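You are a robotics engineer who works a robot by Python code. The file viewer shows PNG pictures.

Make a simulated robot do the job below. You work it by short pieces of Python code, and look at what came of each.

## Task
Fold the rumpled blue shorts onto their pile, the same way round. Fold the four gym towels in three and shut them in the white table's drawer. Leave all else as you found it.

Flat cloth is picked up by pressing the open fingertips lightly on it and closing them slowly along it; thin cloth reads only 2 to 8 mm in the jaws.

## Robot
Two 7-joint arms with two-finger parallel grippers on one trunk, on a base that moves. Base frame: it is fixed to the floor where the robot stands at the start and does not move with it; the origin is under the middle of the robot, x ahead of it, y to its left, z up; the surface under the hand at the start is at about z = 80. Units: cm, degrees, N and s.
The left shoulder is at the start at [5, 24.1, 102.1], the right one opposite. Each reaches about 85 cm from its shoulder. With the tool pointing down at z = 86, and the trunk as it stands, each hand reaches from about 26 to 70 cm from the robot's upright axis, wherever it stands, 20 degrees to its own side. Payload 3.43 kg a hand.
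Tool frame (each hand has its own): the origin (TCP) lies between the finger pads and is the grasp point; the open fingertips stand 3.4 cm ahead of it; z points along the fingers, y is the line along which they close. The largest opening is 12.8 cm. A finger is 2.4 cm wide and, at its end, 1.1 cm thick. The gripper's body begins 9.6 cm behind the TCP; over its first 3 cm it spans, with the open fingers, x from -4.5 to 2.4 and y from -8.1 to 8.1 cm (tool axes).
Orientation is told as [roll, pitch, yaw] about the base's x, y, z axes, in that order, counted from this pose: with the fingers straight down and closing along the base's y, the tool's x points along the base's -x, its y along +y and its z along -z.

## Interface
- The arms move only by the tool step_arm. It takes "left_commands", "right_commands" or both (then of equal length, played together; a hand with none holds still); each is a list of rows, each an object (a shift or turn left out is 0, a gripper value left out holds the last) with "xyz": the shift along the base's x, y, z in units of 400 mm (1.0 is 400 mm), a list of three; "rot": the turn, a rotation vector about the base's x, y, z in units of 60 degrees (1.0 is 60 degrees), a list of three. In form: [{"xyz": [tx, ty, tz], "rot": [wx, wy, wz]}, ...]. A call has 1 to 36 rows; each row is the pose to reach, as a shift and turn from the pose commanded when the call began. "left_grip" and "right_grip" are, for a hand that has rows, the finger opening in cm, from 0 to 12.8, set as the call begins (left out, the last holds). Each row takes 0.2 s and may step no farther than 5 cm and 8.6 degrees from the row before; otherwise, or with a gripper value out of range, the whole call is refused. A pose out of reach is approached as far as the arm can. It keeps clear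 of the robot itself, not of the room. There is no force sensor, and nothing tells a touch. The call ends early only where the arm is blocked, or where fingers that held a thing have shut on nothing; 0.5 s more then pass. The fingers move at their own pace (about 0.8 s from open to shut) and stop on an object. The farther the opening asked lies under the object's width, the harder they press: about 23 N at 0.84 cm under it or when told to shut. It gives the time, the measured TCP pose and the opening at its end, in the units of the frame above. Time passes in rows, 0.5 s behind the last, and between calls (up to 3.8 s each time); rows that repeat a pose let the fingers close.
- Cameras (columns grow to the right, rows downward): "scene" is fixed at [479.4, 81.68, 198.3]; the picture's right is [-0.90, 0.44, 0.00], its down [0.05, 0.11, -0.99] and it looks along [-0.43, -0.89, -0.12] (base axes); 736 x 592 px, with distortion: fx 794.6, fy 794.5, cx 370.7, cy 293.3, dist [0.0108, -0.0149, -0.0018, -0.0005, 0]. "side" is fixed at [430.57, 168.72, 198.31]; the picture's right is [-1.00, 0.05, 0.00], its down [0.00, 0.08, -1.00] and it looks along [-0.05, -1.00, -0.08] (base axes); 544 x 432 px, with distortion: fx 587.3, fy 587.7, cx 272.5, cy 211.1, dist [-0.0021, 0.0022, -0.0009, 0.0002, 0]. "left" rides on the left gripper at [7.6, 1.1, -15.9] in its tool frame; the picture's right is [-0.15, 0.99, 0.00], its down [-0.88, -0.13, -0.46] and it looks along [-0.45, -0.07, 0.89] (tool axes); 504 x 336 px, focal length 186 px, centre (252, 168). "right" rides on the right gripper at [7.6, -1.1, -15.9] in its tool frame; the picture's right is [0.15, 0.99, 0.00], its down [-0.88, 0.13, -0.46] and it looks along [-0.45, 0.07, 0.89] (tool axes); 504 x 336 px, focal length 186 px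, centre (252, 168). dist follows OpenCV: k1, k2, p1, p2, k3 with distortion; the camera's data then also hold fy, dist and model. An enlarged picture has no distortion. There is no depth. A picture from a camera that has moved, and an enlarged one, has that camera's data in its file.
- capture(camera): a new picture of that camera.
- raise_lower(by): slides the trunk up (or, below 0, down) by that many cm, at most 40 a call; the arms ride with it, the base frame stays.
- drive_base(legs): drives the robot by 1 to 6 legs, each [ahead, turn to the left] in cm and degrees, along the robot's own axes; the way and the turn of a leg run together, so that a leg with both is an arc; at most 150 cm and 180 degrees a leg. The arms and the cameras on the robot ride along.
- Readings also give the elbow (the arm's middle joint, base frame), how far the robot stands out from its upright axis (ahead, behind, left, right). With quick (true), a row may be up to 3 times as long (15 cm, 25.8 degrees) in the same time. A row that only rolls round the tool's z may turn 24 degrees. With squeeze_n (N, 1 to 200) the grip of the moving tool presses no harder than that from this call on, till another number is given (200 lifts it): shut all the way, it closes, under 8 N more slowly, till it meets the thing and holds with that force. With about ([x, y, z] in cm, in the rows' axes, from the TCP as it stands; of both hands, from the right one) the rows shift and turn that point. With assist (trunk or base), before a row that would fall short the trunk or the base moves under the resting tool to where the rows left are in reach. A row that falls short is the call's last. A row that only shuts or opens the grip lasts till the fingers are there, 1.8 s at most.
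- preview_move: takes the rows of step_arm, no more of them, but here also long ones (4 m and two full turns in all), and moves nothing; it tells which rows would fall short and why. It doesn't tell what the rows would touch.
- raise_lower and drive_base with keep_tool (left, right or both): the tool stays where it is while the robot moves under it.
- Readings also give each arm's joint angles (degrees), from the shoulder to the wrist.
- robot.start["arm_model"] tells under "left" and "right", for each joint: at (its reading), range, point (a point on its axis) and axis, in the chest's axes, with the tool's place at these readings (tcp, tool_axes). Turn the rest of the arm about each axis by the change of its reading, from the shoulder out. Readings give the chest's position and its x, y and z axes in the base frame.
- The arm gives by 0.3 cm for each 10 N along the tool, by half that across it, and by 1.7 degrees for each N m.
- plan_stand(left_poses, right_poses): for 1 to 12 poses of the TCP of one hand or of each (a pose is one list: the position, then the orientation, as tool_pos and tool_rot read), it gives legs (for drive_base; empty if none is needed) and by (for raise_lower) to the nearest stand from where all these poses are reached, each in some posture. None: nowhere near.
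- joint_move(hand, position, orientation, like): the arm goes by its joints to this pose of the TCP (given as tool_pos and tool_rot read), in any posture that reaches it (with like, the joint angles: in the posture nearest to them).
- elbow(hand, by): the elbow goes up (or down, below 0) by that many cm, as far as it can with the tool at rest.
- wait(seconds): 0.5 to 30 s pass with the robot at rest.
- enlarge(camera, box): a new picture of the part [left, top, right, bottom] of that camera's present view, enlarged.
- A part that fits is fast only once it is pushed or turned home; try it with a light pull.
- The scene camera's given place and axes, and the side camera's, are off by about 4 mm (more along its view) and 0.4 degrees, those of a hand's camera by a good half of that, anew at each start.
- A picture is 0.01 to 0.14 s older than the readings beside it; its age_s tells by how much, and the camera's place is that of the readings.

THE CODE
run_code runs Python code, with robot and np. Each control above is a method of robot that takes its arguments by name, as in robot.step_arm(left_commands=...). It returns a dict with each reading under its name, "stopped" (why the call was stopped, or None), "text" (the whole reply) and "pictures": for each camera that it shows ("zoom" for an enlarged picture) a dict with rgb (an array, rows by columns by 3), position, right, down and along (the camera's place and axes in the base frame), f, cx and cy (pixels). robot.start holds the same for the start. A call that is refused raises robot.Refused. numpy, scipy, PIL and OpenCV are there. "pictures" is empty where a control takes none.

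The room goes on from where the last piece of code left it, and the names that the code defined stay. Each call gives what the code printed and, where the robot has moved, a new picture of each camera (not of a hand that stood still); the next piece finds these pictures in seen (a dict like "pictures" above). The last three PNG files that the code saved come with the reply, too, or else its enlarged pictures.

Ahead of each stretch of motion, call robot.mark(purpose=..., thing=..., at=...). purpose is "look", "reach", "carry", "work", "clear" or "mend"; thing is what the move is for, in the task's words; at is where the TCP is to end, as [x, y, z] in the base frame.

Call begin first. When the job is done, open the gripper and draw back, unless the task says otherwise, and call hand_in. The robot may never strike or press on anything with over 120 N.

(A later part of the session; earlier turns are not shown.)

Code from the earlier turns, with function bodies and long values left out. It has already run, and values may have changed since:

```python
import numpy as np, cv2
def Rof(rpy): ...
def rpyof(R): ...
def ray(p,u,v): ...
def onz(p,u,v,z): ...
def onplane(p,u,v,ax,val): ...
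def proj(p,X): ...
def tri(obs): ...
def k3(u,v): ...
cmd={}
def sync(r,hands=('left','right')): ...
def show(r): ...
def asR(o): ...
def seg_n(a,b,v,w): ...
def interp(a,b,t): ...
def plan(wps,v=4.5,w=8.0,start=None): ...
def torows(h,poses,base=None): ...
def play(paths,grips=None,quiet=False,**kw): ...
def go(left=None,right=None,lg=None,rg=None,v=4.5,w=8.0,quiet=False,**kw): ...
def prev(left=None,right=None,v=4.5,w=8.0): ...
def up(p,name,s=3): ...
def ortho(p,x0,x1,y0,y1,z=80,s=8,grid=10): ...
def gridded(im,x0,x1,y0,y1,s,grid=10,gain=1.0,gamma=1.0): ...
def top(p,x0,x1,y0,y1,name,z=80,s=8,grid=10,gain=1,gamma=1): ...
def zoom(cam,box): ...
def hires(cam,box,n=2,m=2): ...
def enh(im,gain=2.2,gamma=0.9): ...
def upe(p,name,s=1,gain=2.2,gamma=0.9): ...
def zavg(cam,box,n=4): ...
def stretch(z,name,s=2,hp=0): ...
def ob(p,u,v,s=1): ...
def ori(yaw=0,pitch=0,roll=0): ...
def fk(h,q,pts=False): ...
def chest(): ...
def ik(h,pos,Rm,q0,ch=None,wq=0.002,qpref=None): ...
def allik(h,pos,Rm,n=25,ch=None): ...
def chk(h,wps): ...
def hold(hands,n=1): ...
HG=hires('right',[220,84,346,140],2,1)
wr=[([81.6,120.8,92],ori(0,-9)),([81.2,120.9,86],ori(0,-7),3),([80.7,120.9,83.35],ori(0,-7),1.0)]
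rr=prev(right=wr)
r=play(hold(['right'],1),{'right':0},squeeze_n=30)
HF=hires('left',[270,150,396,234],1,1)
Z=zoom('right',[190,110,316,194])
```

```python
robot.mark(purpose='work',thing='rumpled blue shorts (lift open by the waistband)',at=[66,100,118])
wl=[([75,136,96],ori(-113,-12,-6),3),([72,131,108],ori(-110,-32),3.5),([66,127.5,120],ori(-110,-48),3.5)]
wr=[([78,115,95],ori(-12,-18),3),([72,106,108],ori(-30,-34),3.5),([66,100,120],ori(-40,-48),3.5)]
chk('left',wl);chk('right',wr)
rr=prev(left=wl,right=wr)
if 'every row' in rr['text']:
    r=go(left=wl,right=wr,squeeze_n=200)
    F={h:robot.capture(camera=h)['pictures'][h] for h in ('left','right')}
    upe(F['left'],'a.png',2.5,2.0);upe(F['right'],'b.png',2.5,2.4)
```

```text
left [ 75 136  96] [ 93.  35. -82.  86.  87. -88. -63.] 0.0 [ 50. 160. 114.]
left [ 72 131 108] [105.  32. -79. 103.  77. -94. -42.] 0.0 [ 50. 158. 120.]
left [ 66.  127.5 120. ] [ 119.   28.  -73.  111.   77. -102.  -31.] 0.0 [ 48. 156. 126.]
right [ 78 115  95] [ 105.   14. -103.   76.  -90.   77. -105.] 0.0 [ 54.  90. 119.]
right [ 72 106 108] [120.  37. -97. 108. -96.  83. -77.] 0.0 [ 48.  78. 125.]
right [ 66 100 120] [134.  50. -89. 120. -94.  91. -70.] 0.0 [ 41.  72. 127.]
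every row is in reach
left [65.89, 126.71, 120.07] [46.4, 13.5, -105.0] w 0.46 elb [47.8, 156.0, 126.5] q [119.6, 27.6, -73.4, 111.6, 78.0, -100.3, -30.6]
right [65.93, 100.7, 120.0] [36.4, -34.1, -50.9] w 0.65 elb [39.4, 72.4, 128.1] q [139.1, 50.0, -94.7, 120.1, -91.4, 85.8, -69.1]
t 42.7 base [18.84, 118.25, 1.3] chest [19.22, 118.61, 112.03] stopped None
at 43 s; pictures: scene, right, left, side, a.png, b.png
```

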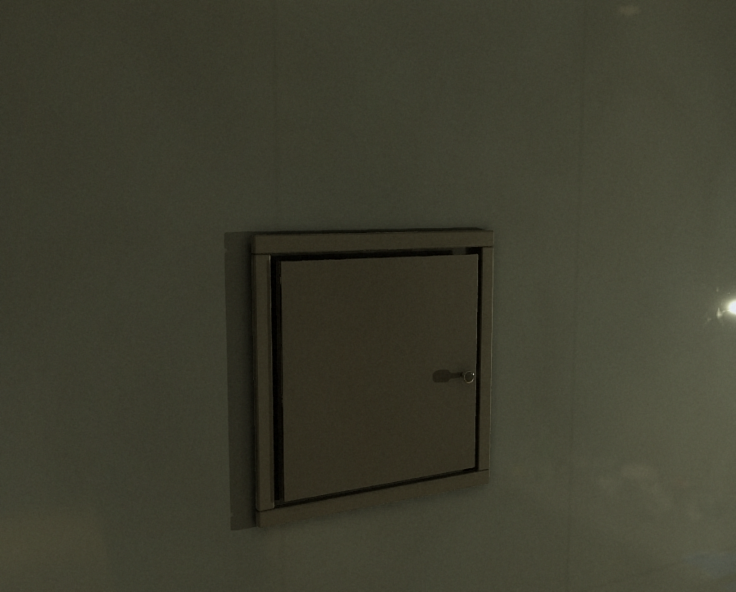

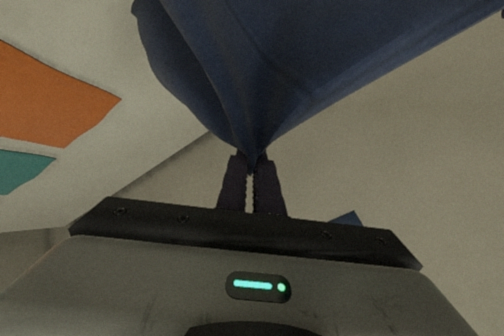

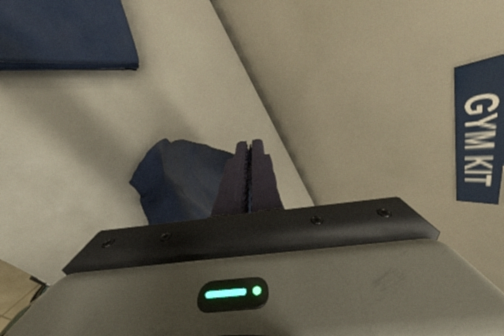

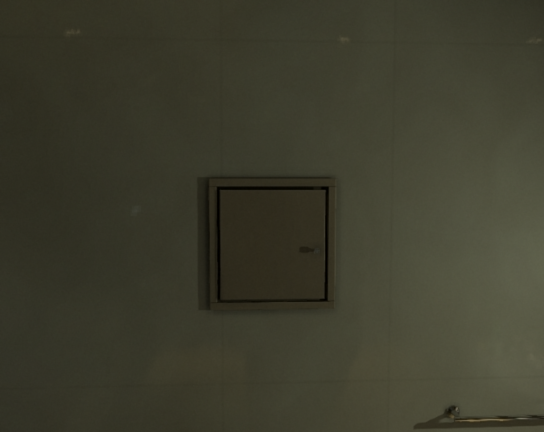

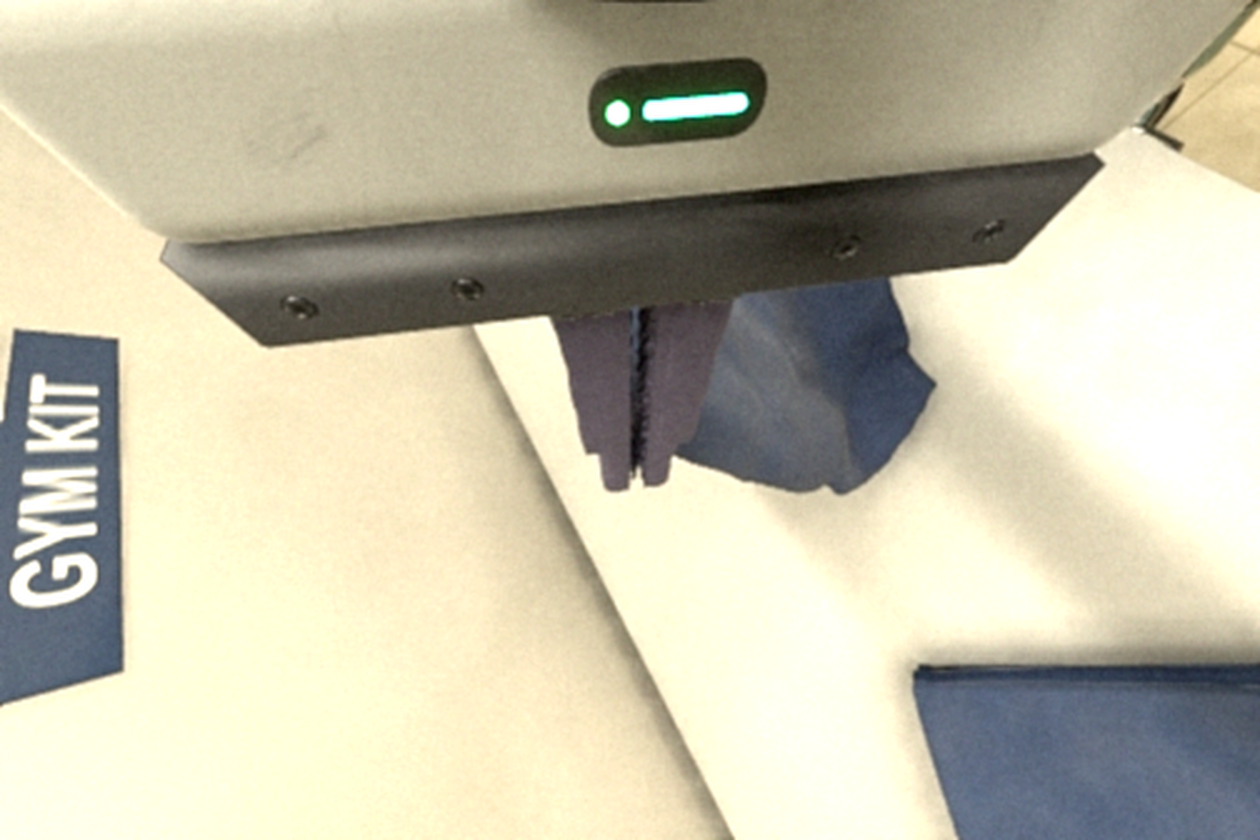

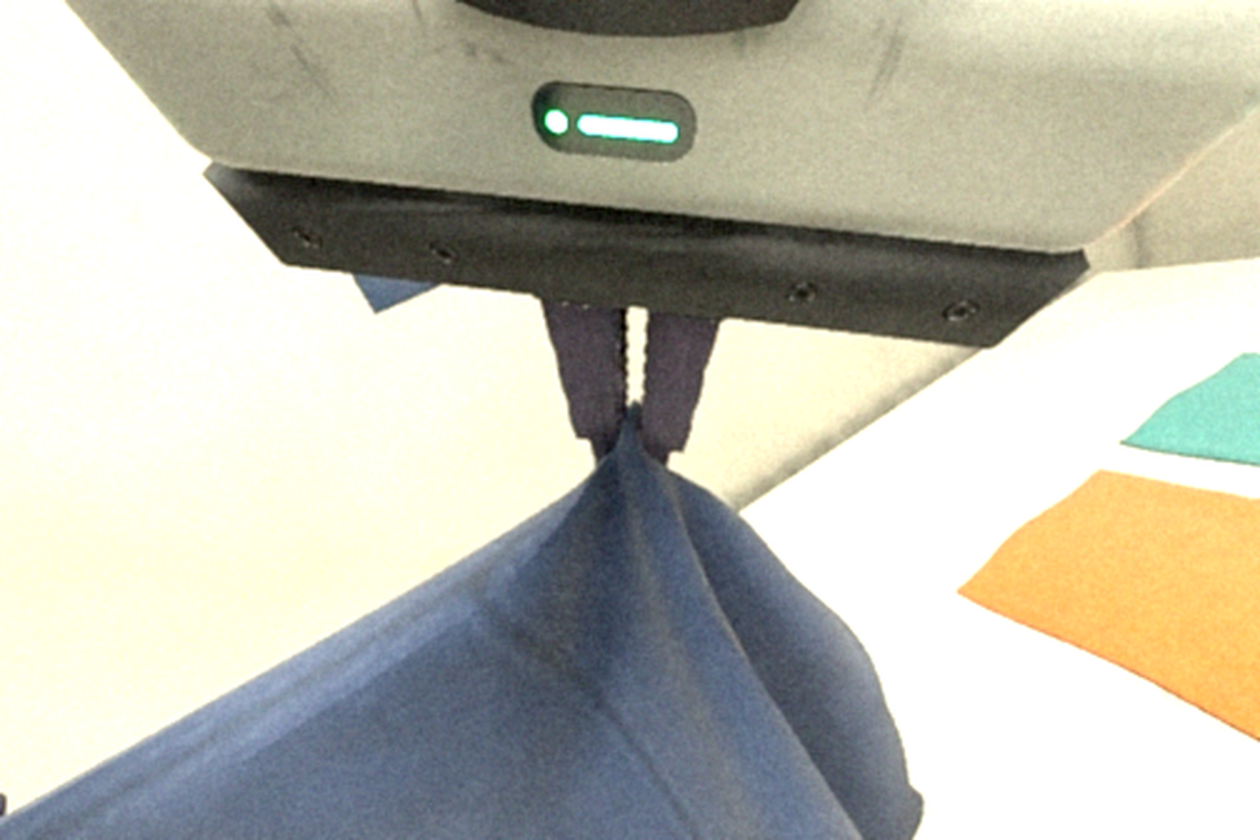

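```python
H1=hires('right',[120,0,372,168],3,3); upe(H1,'a.png',0.9,3.0)
H2=hires('right',[336,0,504,112],2,2); upe(H2,'b.png',1.0,3.0)
H3=hires('left',[110,120,278,232],2,2); upe(H3,'c.png',1.0,2.6)
```

```text
at 45 s; pictures: a.png, b.png, c.png
```

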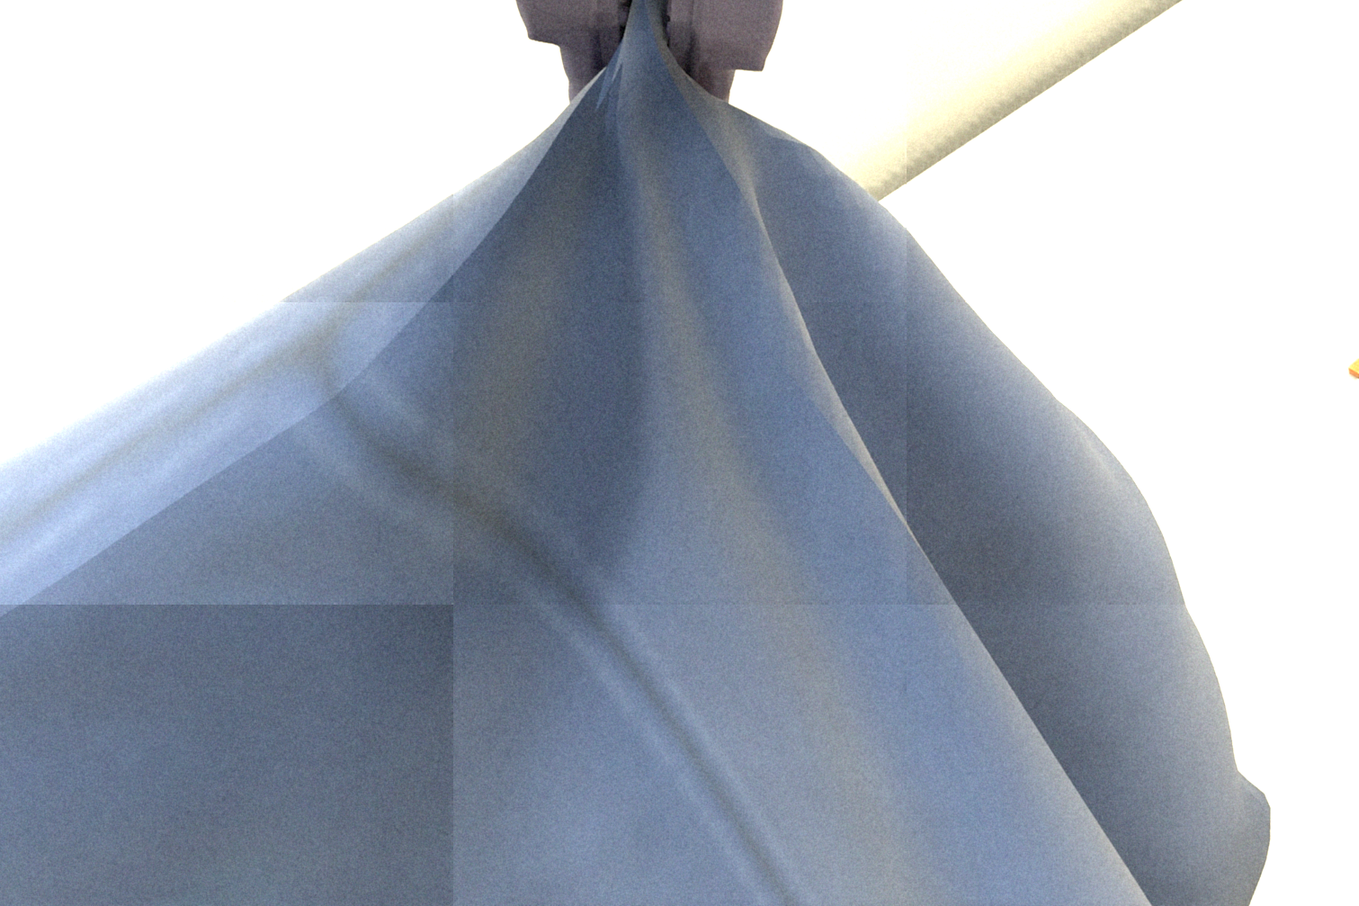

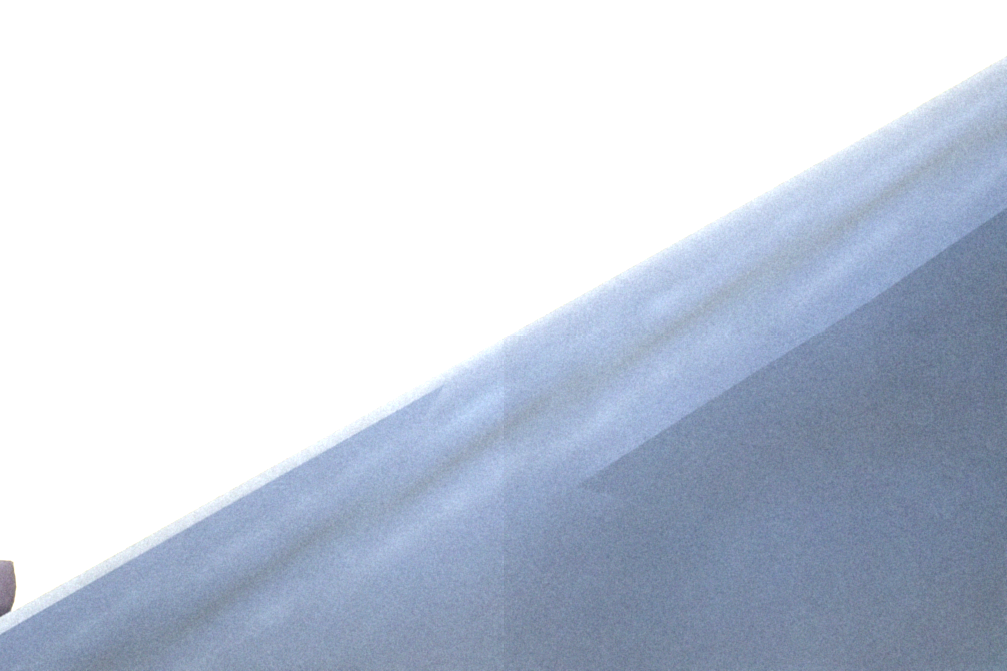

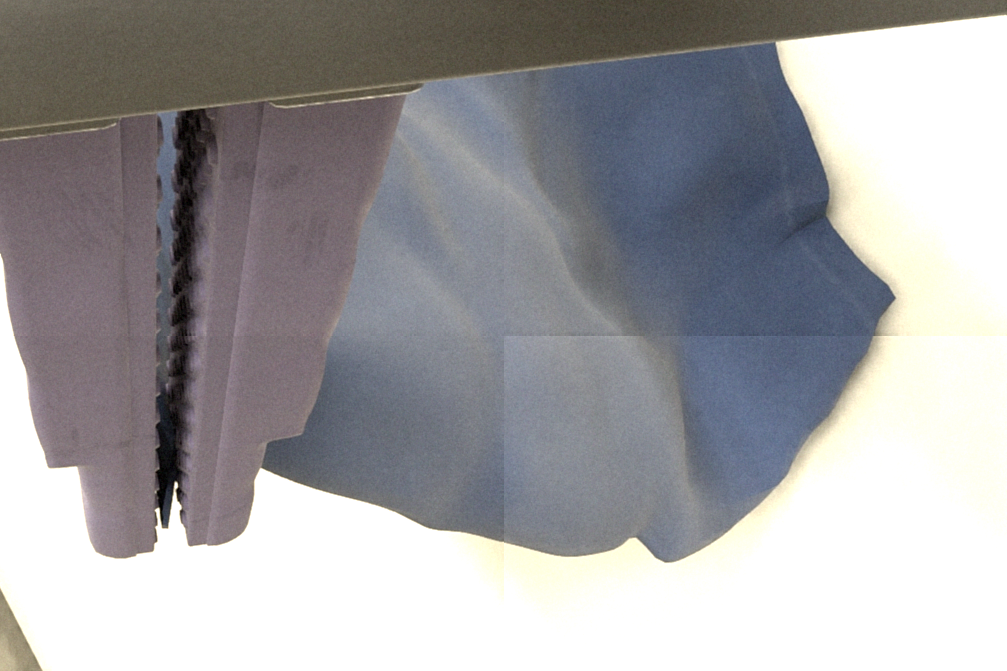

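```python
print(H1['position'],H1['along'])
for n,(u,v) in dict(grip=(640,60),seamtop=(325,350),seamlow=(790,900),e1=(810,150),e2=(905,228),e3=(1090,430),e4=(1185,610),e5=(1240,770),e6=(1268,800)).items():
    o=ob(H1,u,v,0.9)
    print(n,[onplane(*o,0,x) for x in (64,68,72)], onz(*o,80))
for n,(u,v) in dict(c1=(895,297),c2=(668,562),c3=(778,45),c4=(265,468)).items():
    o=ob(H3,u,v,1); print(n,onz(*o,80.5),onz(*o,90))
```

```text
[ 49.59 104.33 125.77] [ 0.93 -0.22 -0.31]
grip [array([ 64.  , 101.45, 120.14]), array([ 68.  , 100.65, 118.58]), array([ 72.  ,  99.85, 117.02])] [166.8   80.92  80.  ]
seamtop [array([ 64.  , 107.6 , 118.66]), array([ 68.  , 108.51, 116.68]), array([ 72.  , 109.42, 114.71])] [142.3  125.38  80.  ]
seamlow [array([ 64.  , 106.1 , 103.07]), array([ 68.  , 106.59,  96.77]), array([ 72.  , 107.08,  90.47])] [ 78.65 107.89  80.  ]
e1 [array([ 64.  ,  99.48, 117.19]), array([ 68.  ,  98.14, 114.8 ]), array([ 72.  ,  96.79, 112.42])] [126.42  78.49  80.  ]
e2 [array([ 64.  ,  98.43, 114.81]), array([ 68.  ,  96.79, 111.77]), array([ 72.  ,  95.15, 108.73])] [109.78  79.68  80.  ]
e3 [array([ 64.  ,  96.38, 108.25]), array([ 68.  ,  94.17, 103.38]), array([72.  , 91.96, 98.52])] [87.23 83.56 80.  ]
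e4 [array([ 64.  ,  95.71, 102.2 ]), array([68.  , 93.32, 95.66]), array([72.  , 90.93, 89.12])] [77.58 87.59 80.  ]
e5 [array([64.  , 95.76, 96.53]), array([68.  , 93.38, 88.41]), array([72.  , 91.  , 80.29])] [72.14 90.91 80.  ]
e6 [array([64.  , 95.31, 94.88]), array([68. , 92.8, 86.3]), array([72.  , 90.3 , 77.73])] [70.94 90.96 80.  ]
c1 [ 60.11 126.51  80.5 ] [ 59.48 127.85  90.  ]
c2 [ 73.97 129.84  80.5 ] [ 70.84 130.57  90.  ]
c3 [ 56.39 115.53  80.5 ] [ 56.44 118.84  90.  ]
c4 [ 89.02 113.35  80.5 ] [ 83.18 117.05  90.  ]
at 45 s; pictures: none, as the robot has not moved
```

```python
wl=[([63,126.8,125],ori(-110,-46),2.5),([55,129.5,133],ori(-110,-38),3),([44,131,135],ori(-110,-30),2.5)]
wr=[([63,102,125],ori(-40,-46),2.5),([55,104.7,133],ori(-40,-38),3),([44,106.2,135],ori(-40,-30),2.5)]
chk('left',wl);chk('right',wr)
rr=prev(left=wl,right=wr)
```

```text
left [ 63.  126.8 125. ] [ 126.   24.  -70.  105.   85. -107.  -32.] 0.0 [ 46. 154. 130.]
left [ 55.  129.5 133. ] [ 145.   26.  -73.   93.  108. -112.  -38.] 0.0 [ 39. 155. 136.]
left [ 44 131 135] [ 167.   29.  -87.   91.  134. -112.  -39.] 0.07 [ 30. 156. 139.]
right [ 63 102 125] [145.  44. -91. 113. -83.  93. -70.] 0.0 [ 39.  75. 131.]
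right [ 55.  104.7 133. ] [154.  34. -85.  96. -66. 108. -72.] 0.0 [ 37.  79. 136.]
right [ 44.  106.2 135. ] [167.  31. -87.  93. -46. 112. -67.] 0.93 [ 31.  80. 139.]
left hand would fall short: row 8, 9, 10, 11, 12 (row 8: the arm would meet the robot's body; short by 0.6 cm and 0.0 degrees; no clear posture reaches the last pose from here; it does with the base -10.0 cm ahead and 0.0 to the left; it does with the tool turned by [-5.0, 14.0, -3.0] degrees about the base axes; with assist the robot looks for a place from which the rows are in reach)
at 45 s; pictures: scene, side
```

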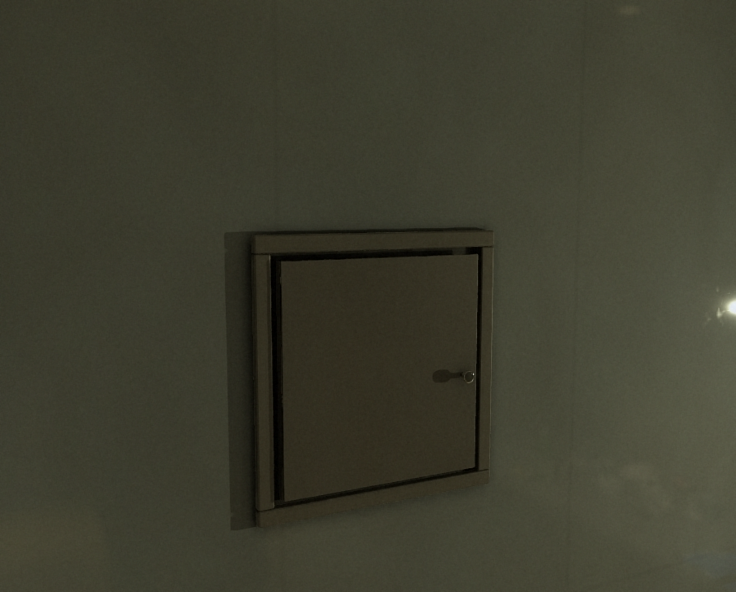

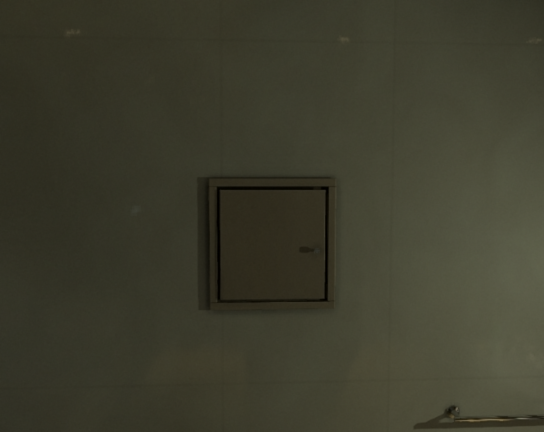

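```python
wl=[([64,127.3,123],ori(-110,-40,-3),2.5),([57,131,131],ori(-110,-24,-8),3),([45,132,133],ori(-110,-14,-8),2.5)]
wr=[([64,102.5,123],ori(-40,-40,3),2.5),([57,106.0,131],ori(-40,-24,8),3),([45,106.8,133],ori(-40,-14,12),2.5)]
chk('left',wl);chk('right',wr)
rr=prev(left=wl,right=wr)
```

```text
left [ 64.  127.3 123. ] [ 123.   26.  -69.  103.   88. -105.  -33.] 0.0 [ 47. 155. 128.]
left [ 57 131 131] [ 138.   29.  -73.   85.  115. -112.  -41.] 0.0 [ 42. 157. 133.]
left [ 45 132 133] [ 160.   33.  -89.   87.  144. -112.  -39.] 0.0 [ 33. 158. 138.]
right [ 64.  102.5 123. ] [141.  44. -91. 110. -80.  92. -71.] 0.0 [ 40.  75. 130.]
right [ 57. 106. 131.] [147.  33. -85.  87. -59. 107. -73.] 0.0 [ 40.  80. 135.]
right [ 45.  106.8 133. ] [155.  34. -81.  89. -38. 112. -61.] 0.0 [ 36.  79. 136.]
every row is in reach
at 45 s; pictures: scene, side
```

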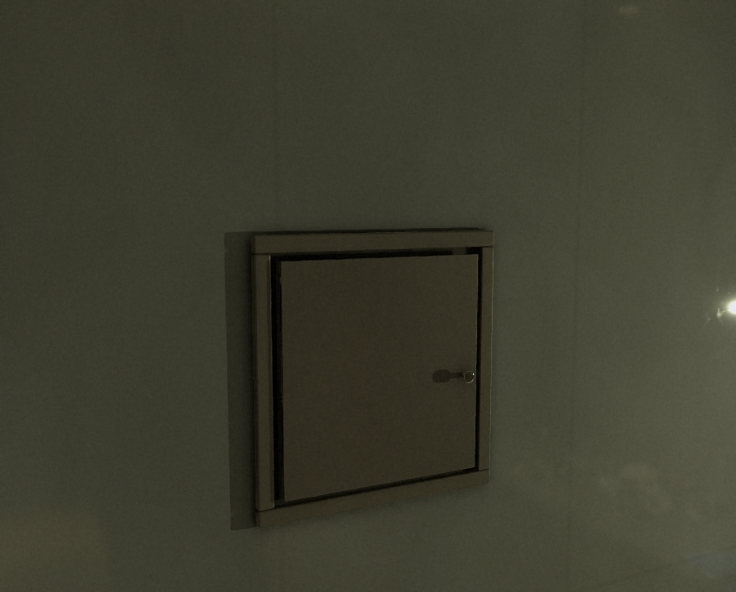

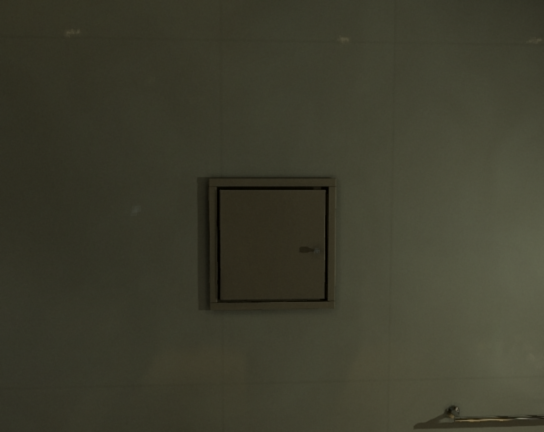

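```python
r=go(left=wl,right=wr)
F={h:robot.capture(camera=h)['pictures'][h] for h in ('left','right')}
upe(F['left'],'a.png',2.5,2.0);upe(F['right'],'b.png',2.5,2.4)
```

```text
left [44.99, 131.9, 132.95] [16.0, -3.0, -109.5] w 0.46 elb [35.0, 158.1, 136.6] q [153.8, 32.5, -80.3, 87.2, 140.1, -115.0, -34.6]
right [45.02, 106.78, 132.92] [18.4, -2.7, -41.8] w 0.61 elb [36.4, 78.9, 136.2] q [154.1, 34.5, -79.7, 89.2, -38.9, 112.1, -60.6]
t 48.4 base [18.84, 118.25, 1.2] chest [19.18, 118.6, 112.02] stopped None
at 49 s; pictures: scene, right, left, side, a.png, b.png
```

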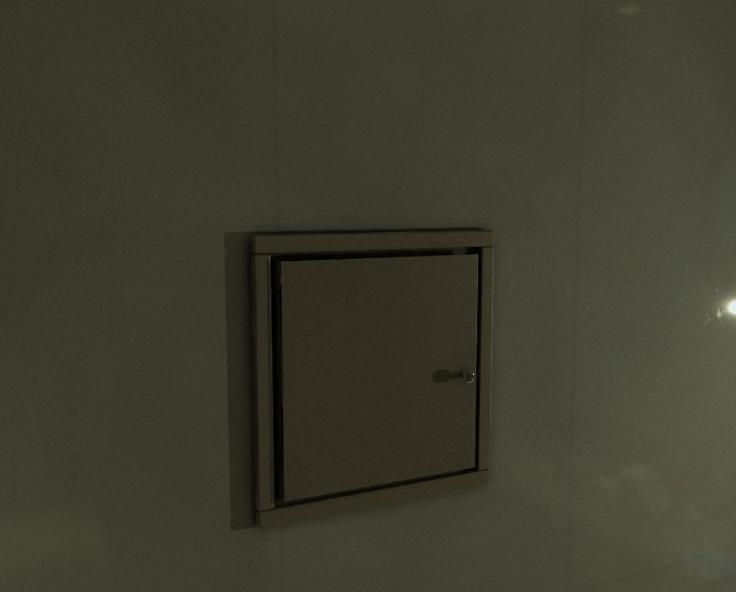

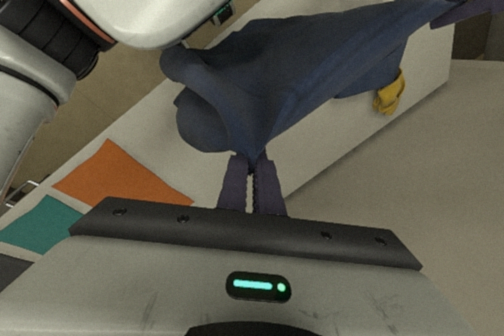

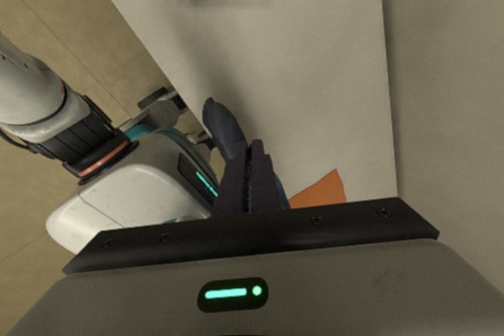

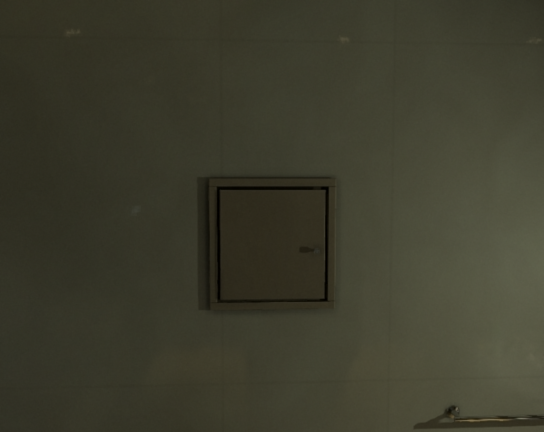

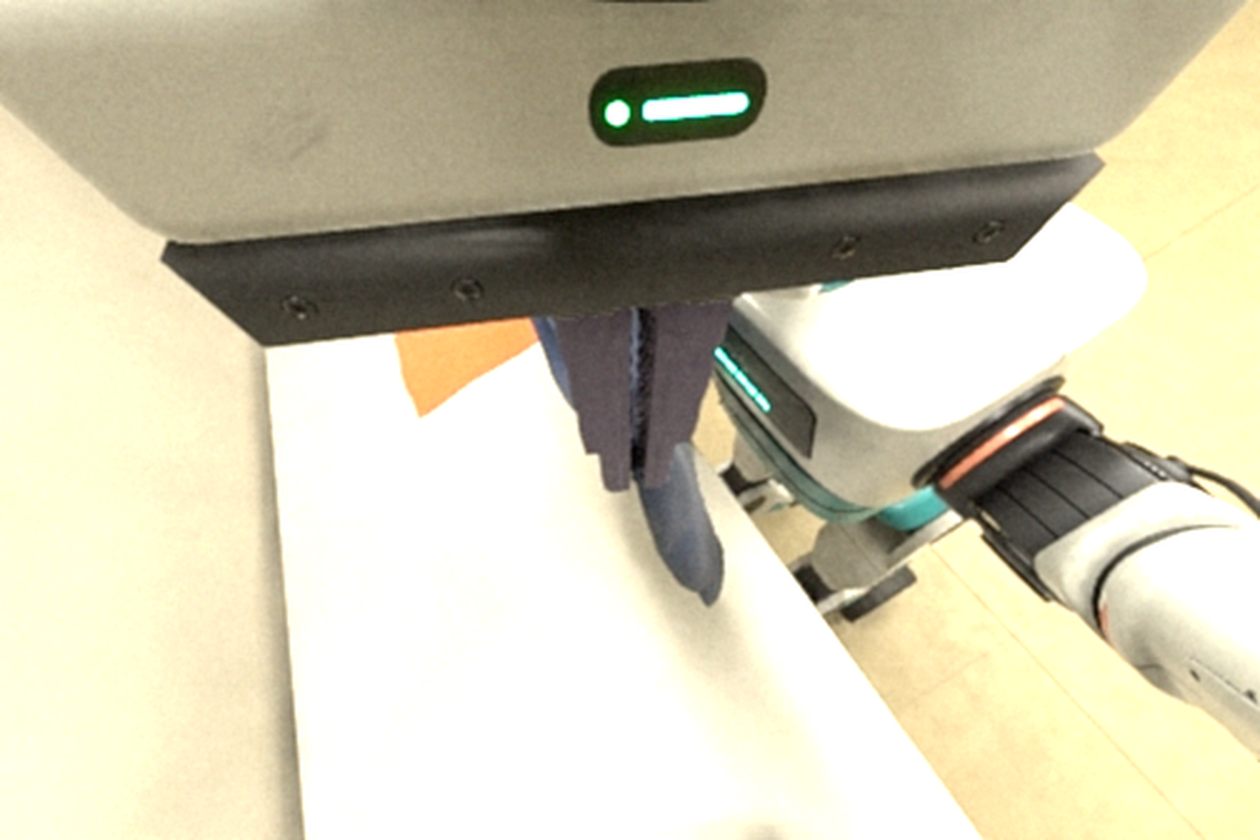

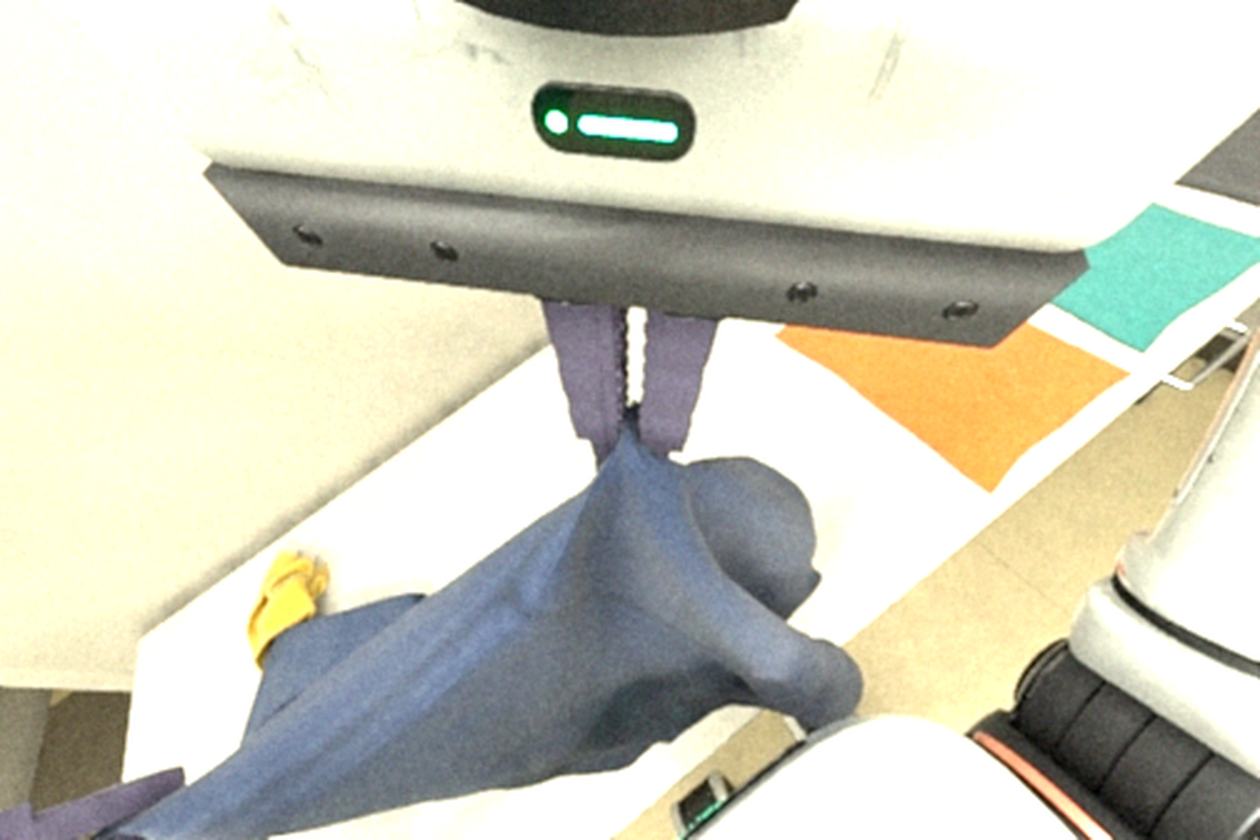

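```python
robot.mark(purpose='work',thing='rumpled blue shorts (lay flat)',at=[85,106,88])
wl=[([43.5,132,130],ori(-110,-13,-8),2),([47,132,125],ori(-110,-16,-8),2.5),([66,131.5,106],ori(-110,-25,-5),3),([82,131,91],ori(-108,-27,-2),3),([86,131,86],ori(-106,-27,0),2)]
wr=[([43.5,106.8,130],ori(-40,-13,12),2),([47,106.8,125],ori(-40,-16,12),2.5),([66,106.5,107],ori(-40,-28,6),3),([82,106.5,93],ori(-40,-35,2),3),([85.5,106.6,88.5],ori(-40,-35,0),2)]
chk('left',wl);chk('right',wr)
rr=prev(left=wl,right=wr)
if 'every row' in rr['text']:
    r=go(left=wl,right=wr)
    F={h:robot.capture(camera=h)['pictures'][h] for h in ('left','right')}
    upe(F['left'],'a.png',2.5,2.0);upe(F['right'],'b.png',2.5,2.4)
```

```text
left [ 43.5 132.  130. ] [ 153.   36.  -80.   96.  143. -111.  -31.] 0.0 [ 35. 160. 136.]
left [ 47 132 125] [ 149.   40.  -82.  106.  136. -104.  -31.] 0.0 [ 36. 161. 134.]
left [ 66.  131.5 106. ] [ 125.   39. -101.  113.   97.  -78.  -36.] 0.0 [ 44. 161. 126.]
left [ 82 131  91] [ 104.   23. -111.   81.   82.  -60.  -46.] 0.0 [ 52. 154. 118.]
left [ 86 131  86] [  97.   16. -112.   67.   82.  -57.  -51.] 0.0 [ 54. 150. 115.]
right [ 43.5 106.8 130. ] [154.  38. -80.  97. -37. 108. -57.] 0.0 [ 36.  77. 135.]
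right [ 47.  106.8 125. ] [149.  42. -82. 108. -43. 101. -58.] 0.0 [ 37.  76. 133.]
right [ 66.  106.5 107. ] [ 127.   41. -101.  117.  -85.   78.  -62.] 0.0 [ 45.  76. 127.]
right [ 82.  106.5  93. ] [ 107.   29. -113.   92. -109.   59.  -66.] 0.0 [ 52.  82. 120.]
right [ 85.5 106.6  88.5] [ 101.   24. -115.   81. -111.   55.  -70.] 0.0 [ 54.  84. 117.]
left hand would fall short: row 1, 2, 3, 4 (row 1: the arm would meet the robot's body; short by 0.6 cm and 0.0 degrees; another posture of the arm reaches the last pose; with assist the robot looks for a place from which the rows are in reach)
at 50 s; pictures: scene, side
```

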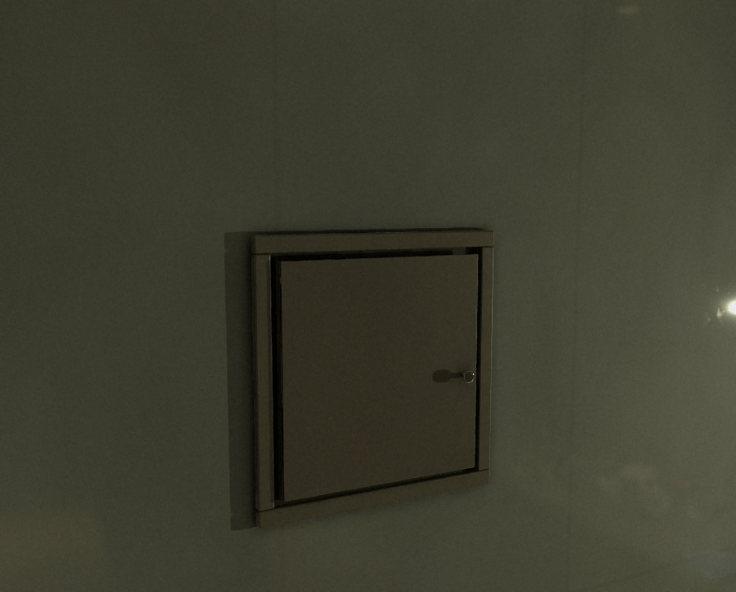

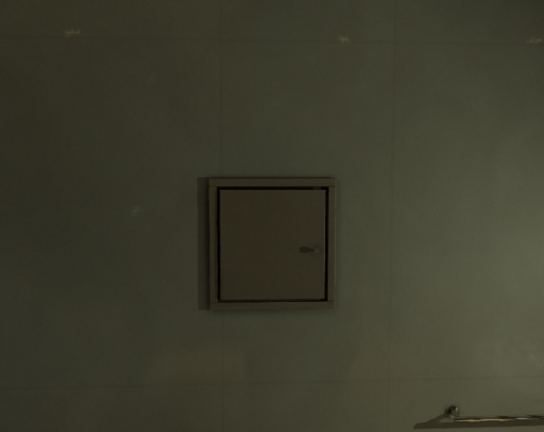

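```python
wl[0]=([45.3,132.2,130],ori(-110,-12,-9),2); wl[1]=([48.5,132.2,125],ori(-110,-13,-9),2.5)
wr[0]=([45.3,106.9,130],ori(-40,-12,12),2); wr[1]=([48.5,106.9,125],ori(-40,-14,12),2.5)
wl[2]=([67,131.5,106],ori(-110,-23,-5),3); wr[2]=([67,106.5,107],ori(-40,-28,6),3)
rr=prev(left=wl,right=wr)
if 'every row' in rr['text']:
    r=go(left=wl,right=wr)
    F={h:robot.capture(camera=h)['pictures'][h] for h in ('left','right')}
    upe(F['left'],'a.png',2.5,2.0);upe(F['right'],'b.png',2.5,2.4)
```

```text
every row is in reach
left [85.95, 130.87, 85.99] [26.0, 7.0, -104.4] w 0.46 elb [53.7, 150.4, 114.6] q [96.3, 16.4, -111.6, 66.5, 81.3, -57.0, -50.7]
right [85.51, 106.56, 88.46] [24.6, -25.9, -45.9] w 0.53 elb [53.7, 84.2, 116.39] q [100.3, 24.1, -113.8, 81.3, -111.7, 55.4, -69.6]
t 59.7 base [18.84, 118.25, 1.2] chest [19.16, 118.6, 111.97] stopped None
at 60 s; pictures: scene, right, left, side, a.png, b.png
```

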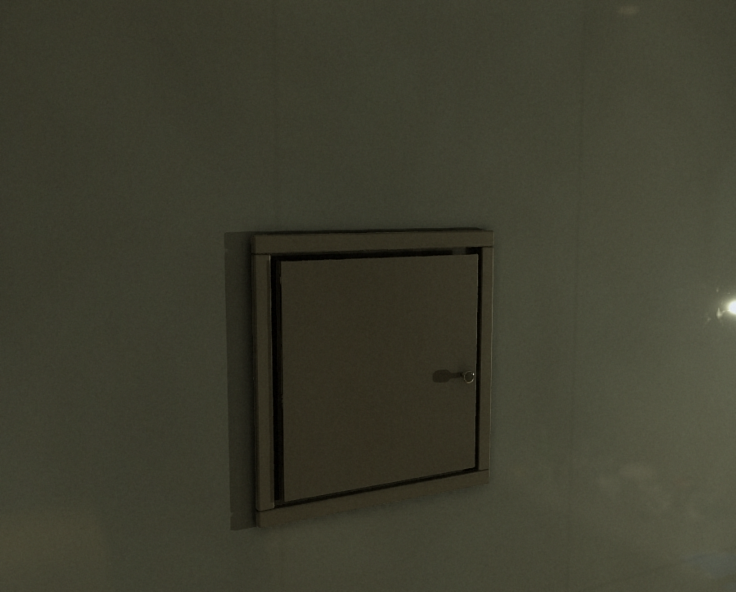

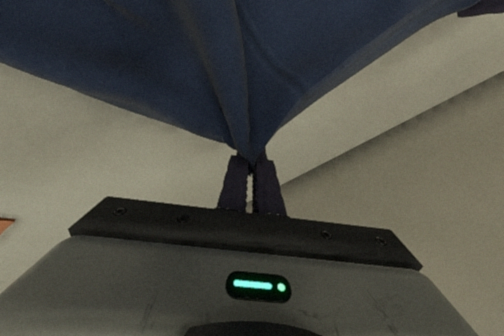

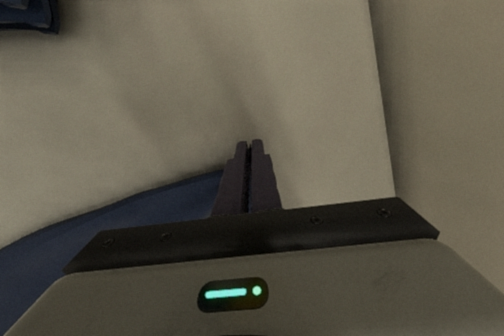

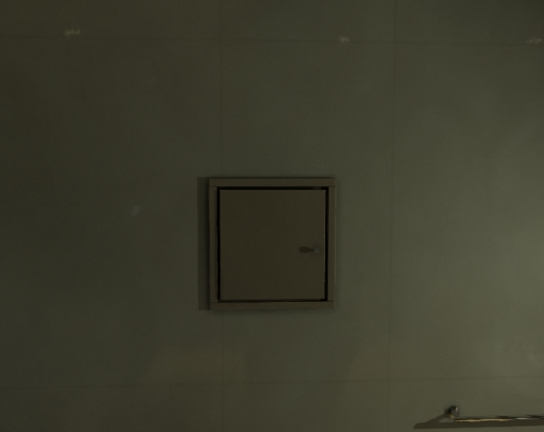

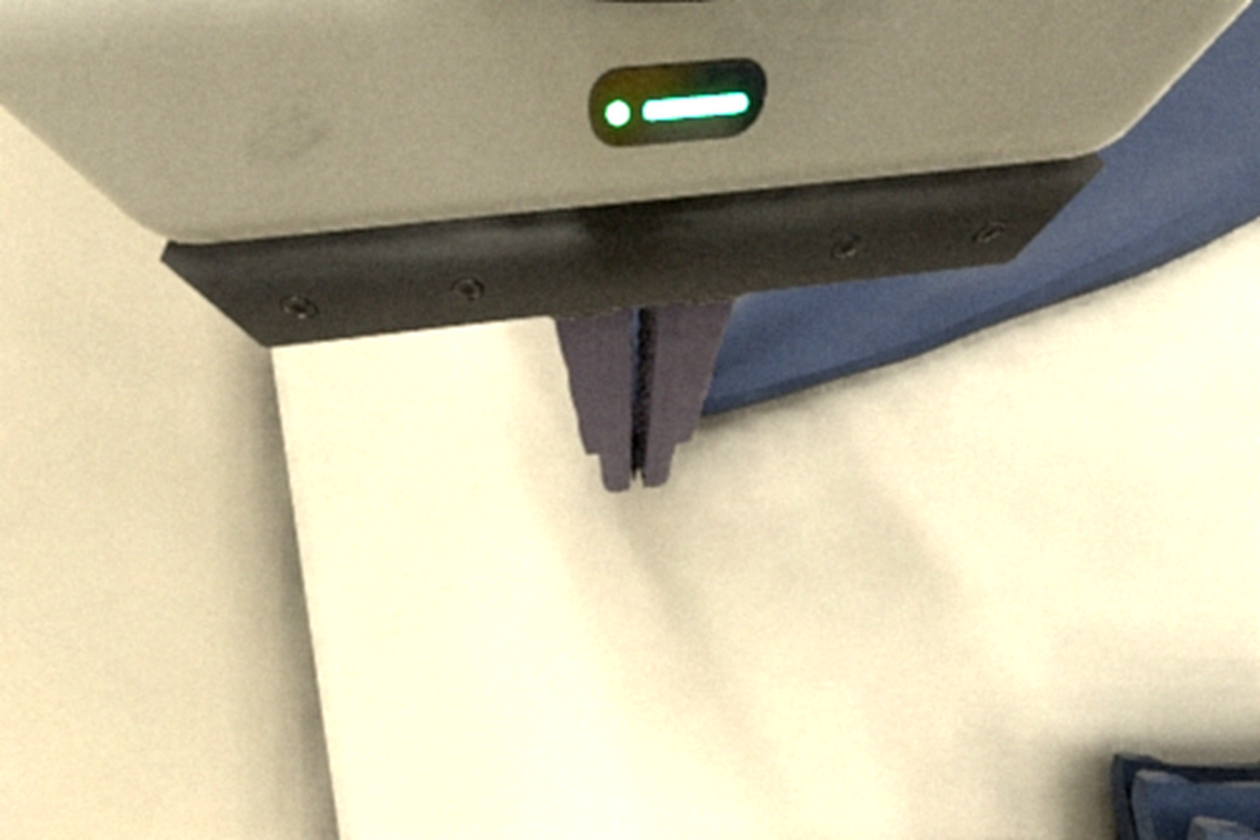

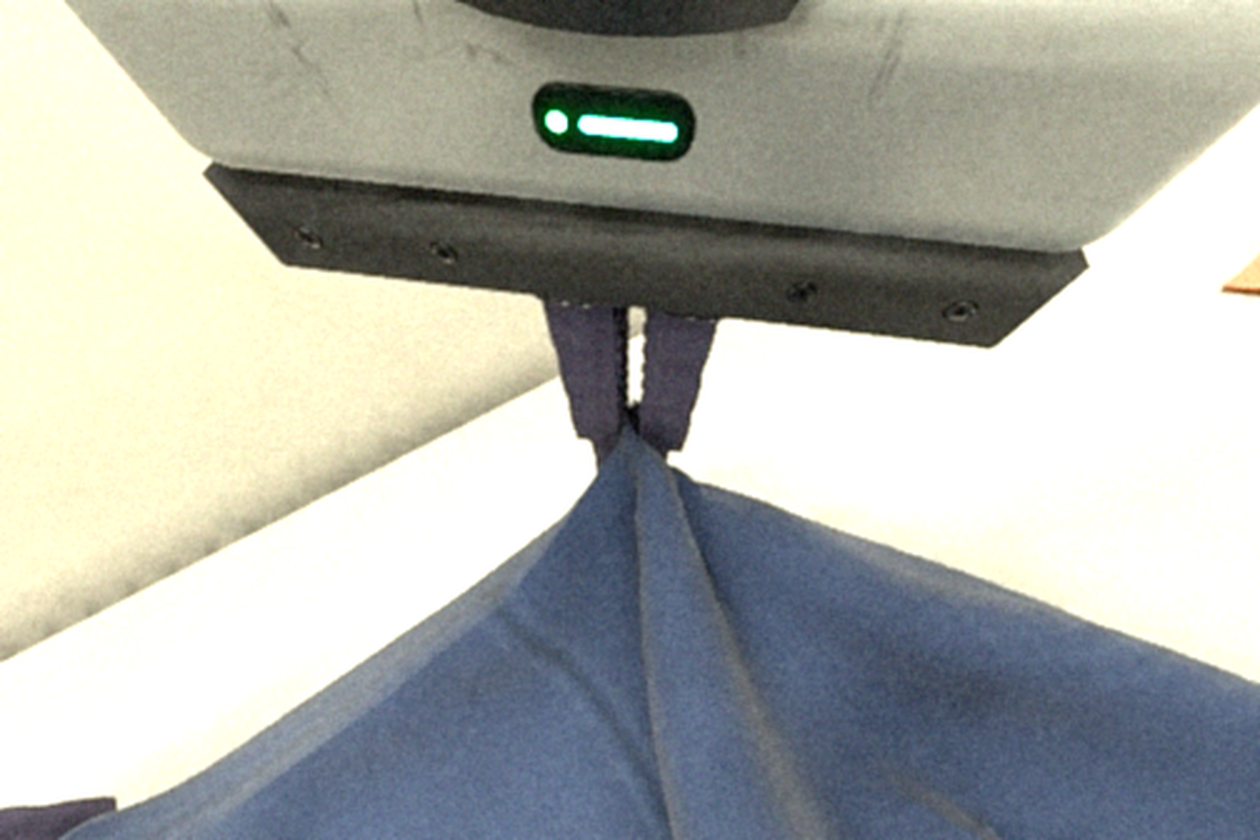

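```python
robot.mark(purpose='mend',thing='rumpled blue shorts (let go of the pleat, find the right corner)',at=[60,100,117])
wr=[(None,None),([87,105.5,92],ori(-38,-33),1.5),([82,103,102],ori(-25,-25),4),([60,100,117],ori(0,-6))]
r=go(right=wr,rg=7)
F=hires('right',[84,0,420,224],2,2); upe(F,'a.png',1.3,2.4)
top(F,35,100,72,152,'b.png',z=80.5,s=15,grid=5,gain=2.4)
```

```text
left [85.94, 130.89, 85.96] [26.0, 7.0, -104.3] w 0.46 elb [53.7, 150.4, 114.6] q [96.3, 16.3, -111.7, 66.5, 81.3, -57.0, -50.6]
right [59.95, 99.96, 117.05] [0.0, -6.2, 0.0] w 6.95 elb [42.8, 76.2, 129.3] q [134.7, 40.9, -95.1, 96.3, -58.3, 106.6, -120.0]
t 63.4 base [18.84, 118.25, 1.3] chest [19.19, 118.6, 112.06] stopped None
at 63 s; pictures: scene, right, side, a.png, b.png
```

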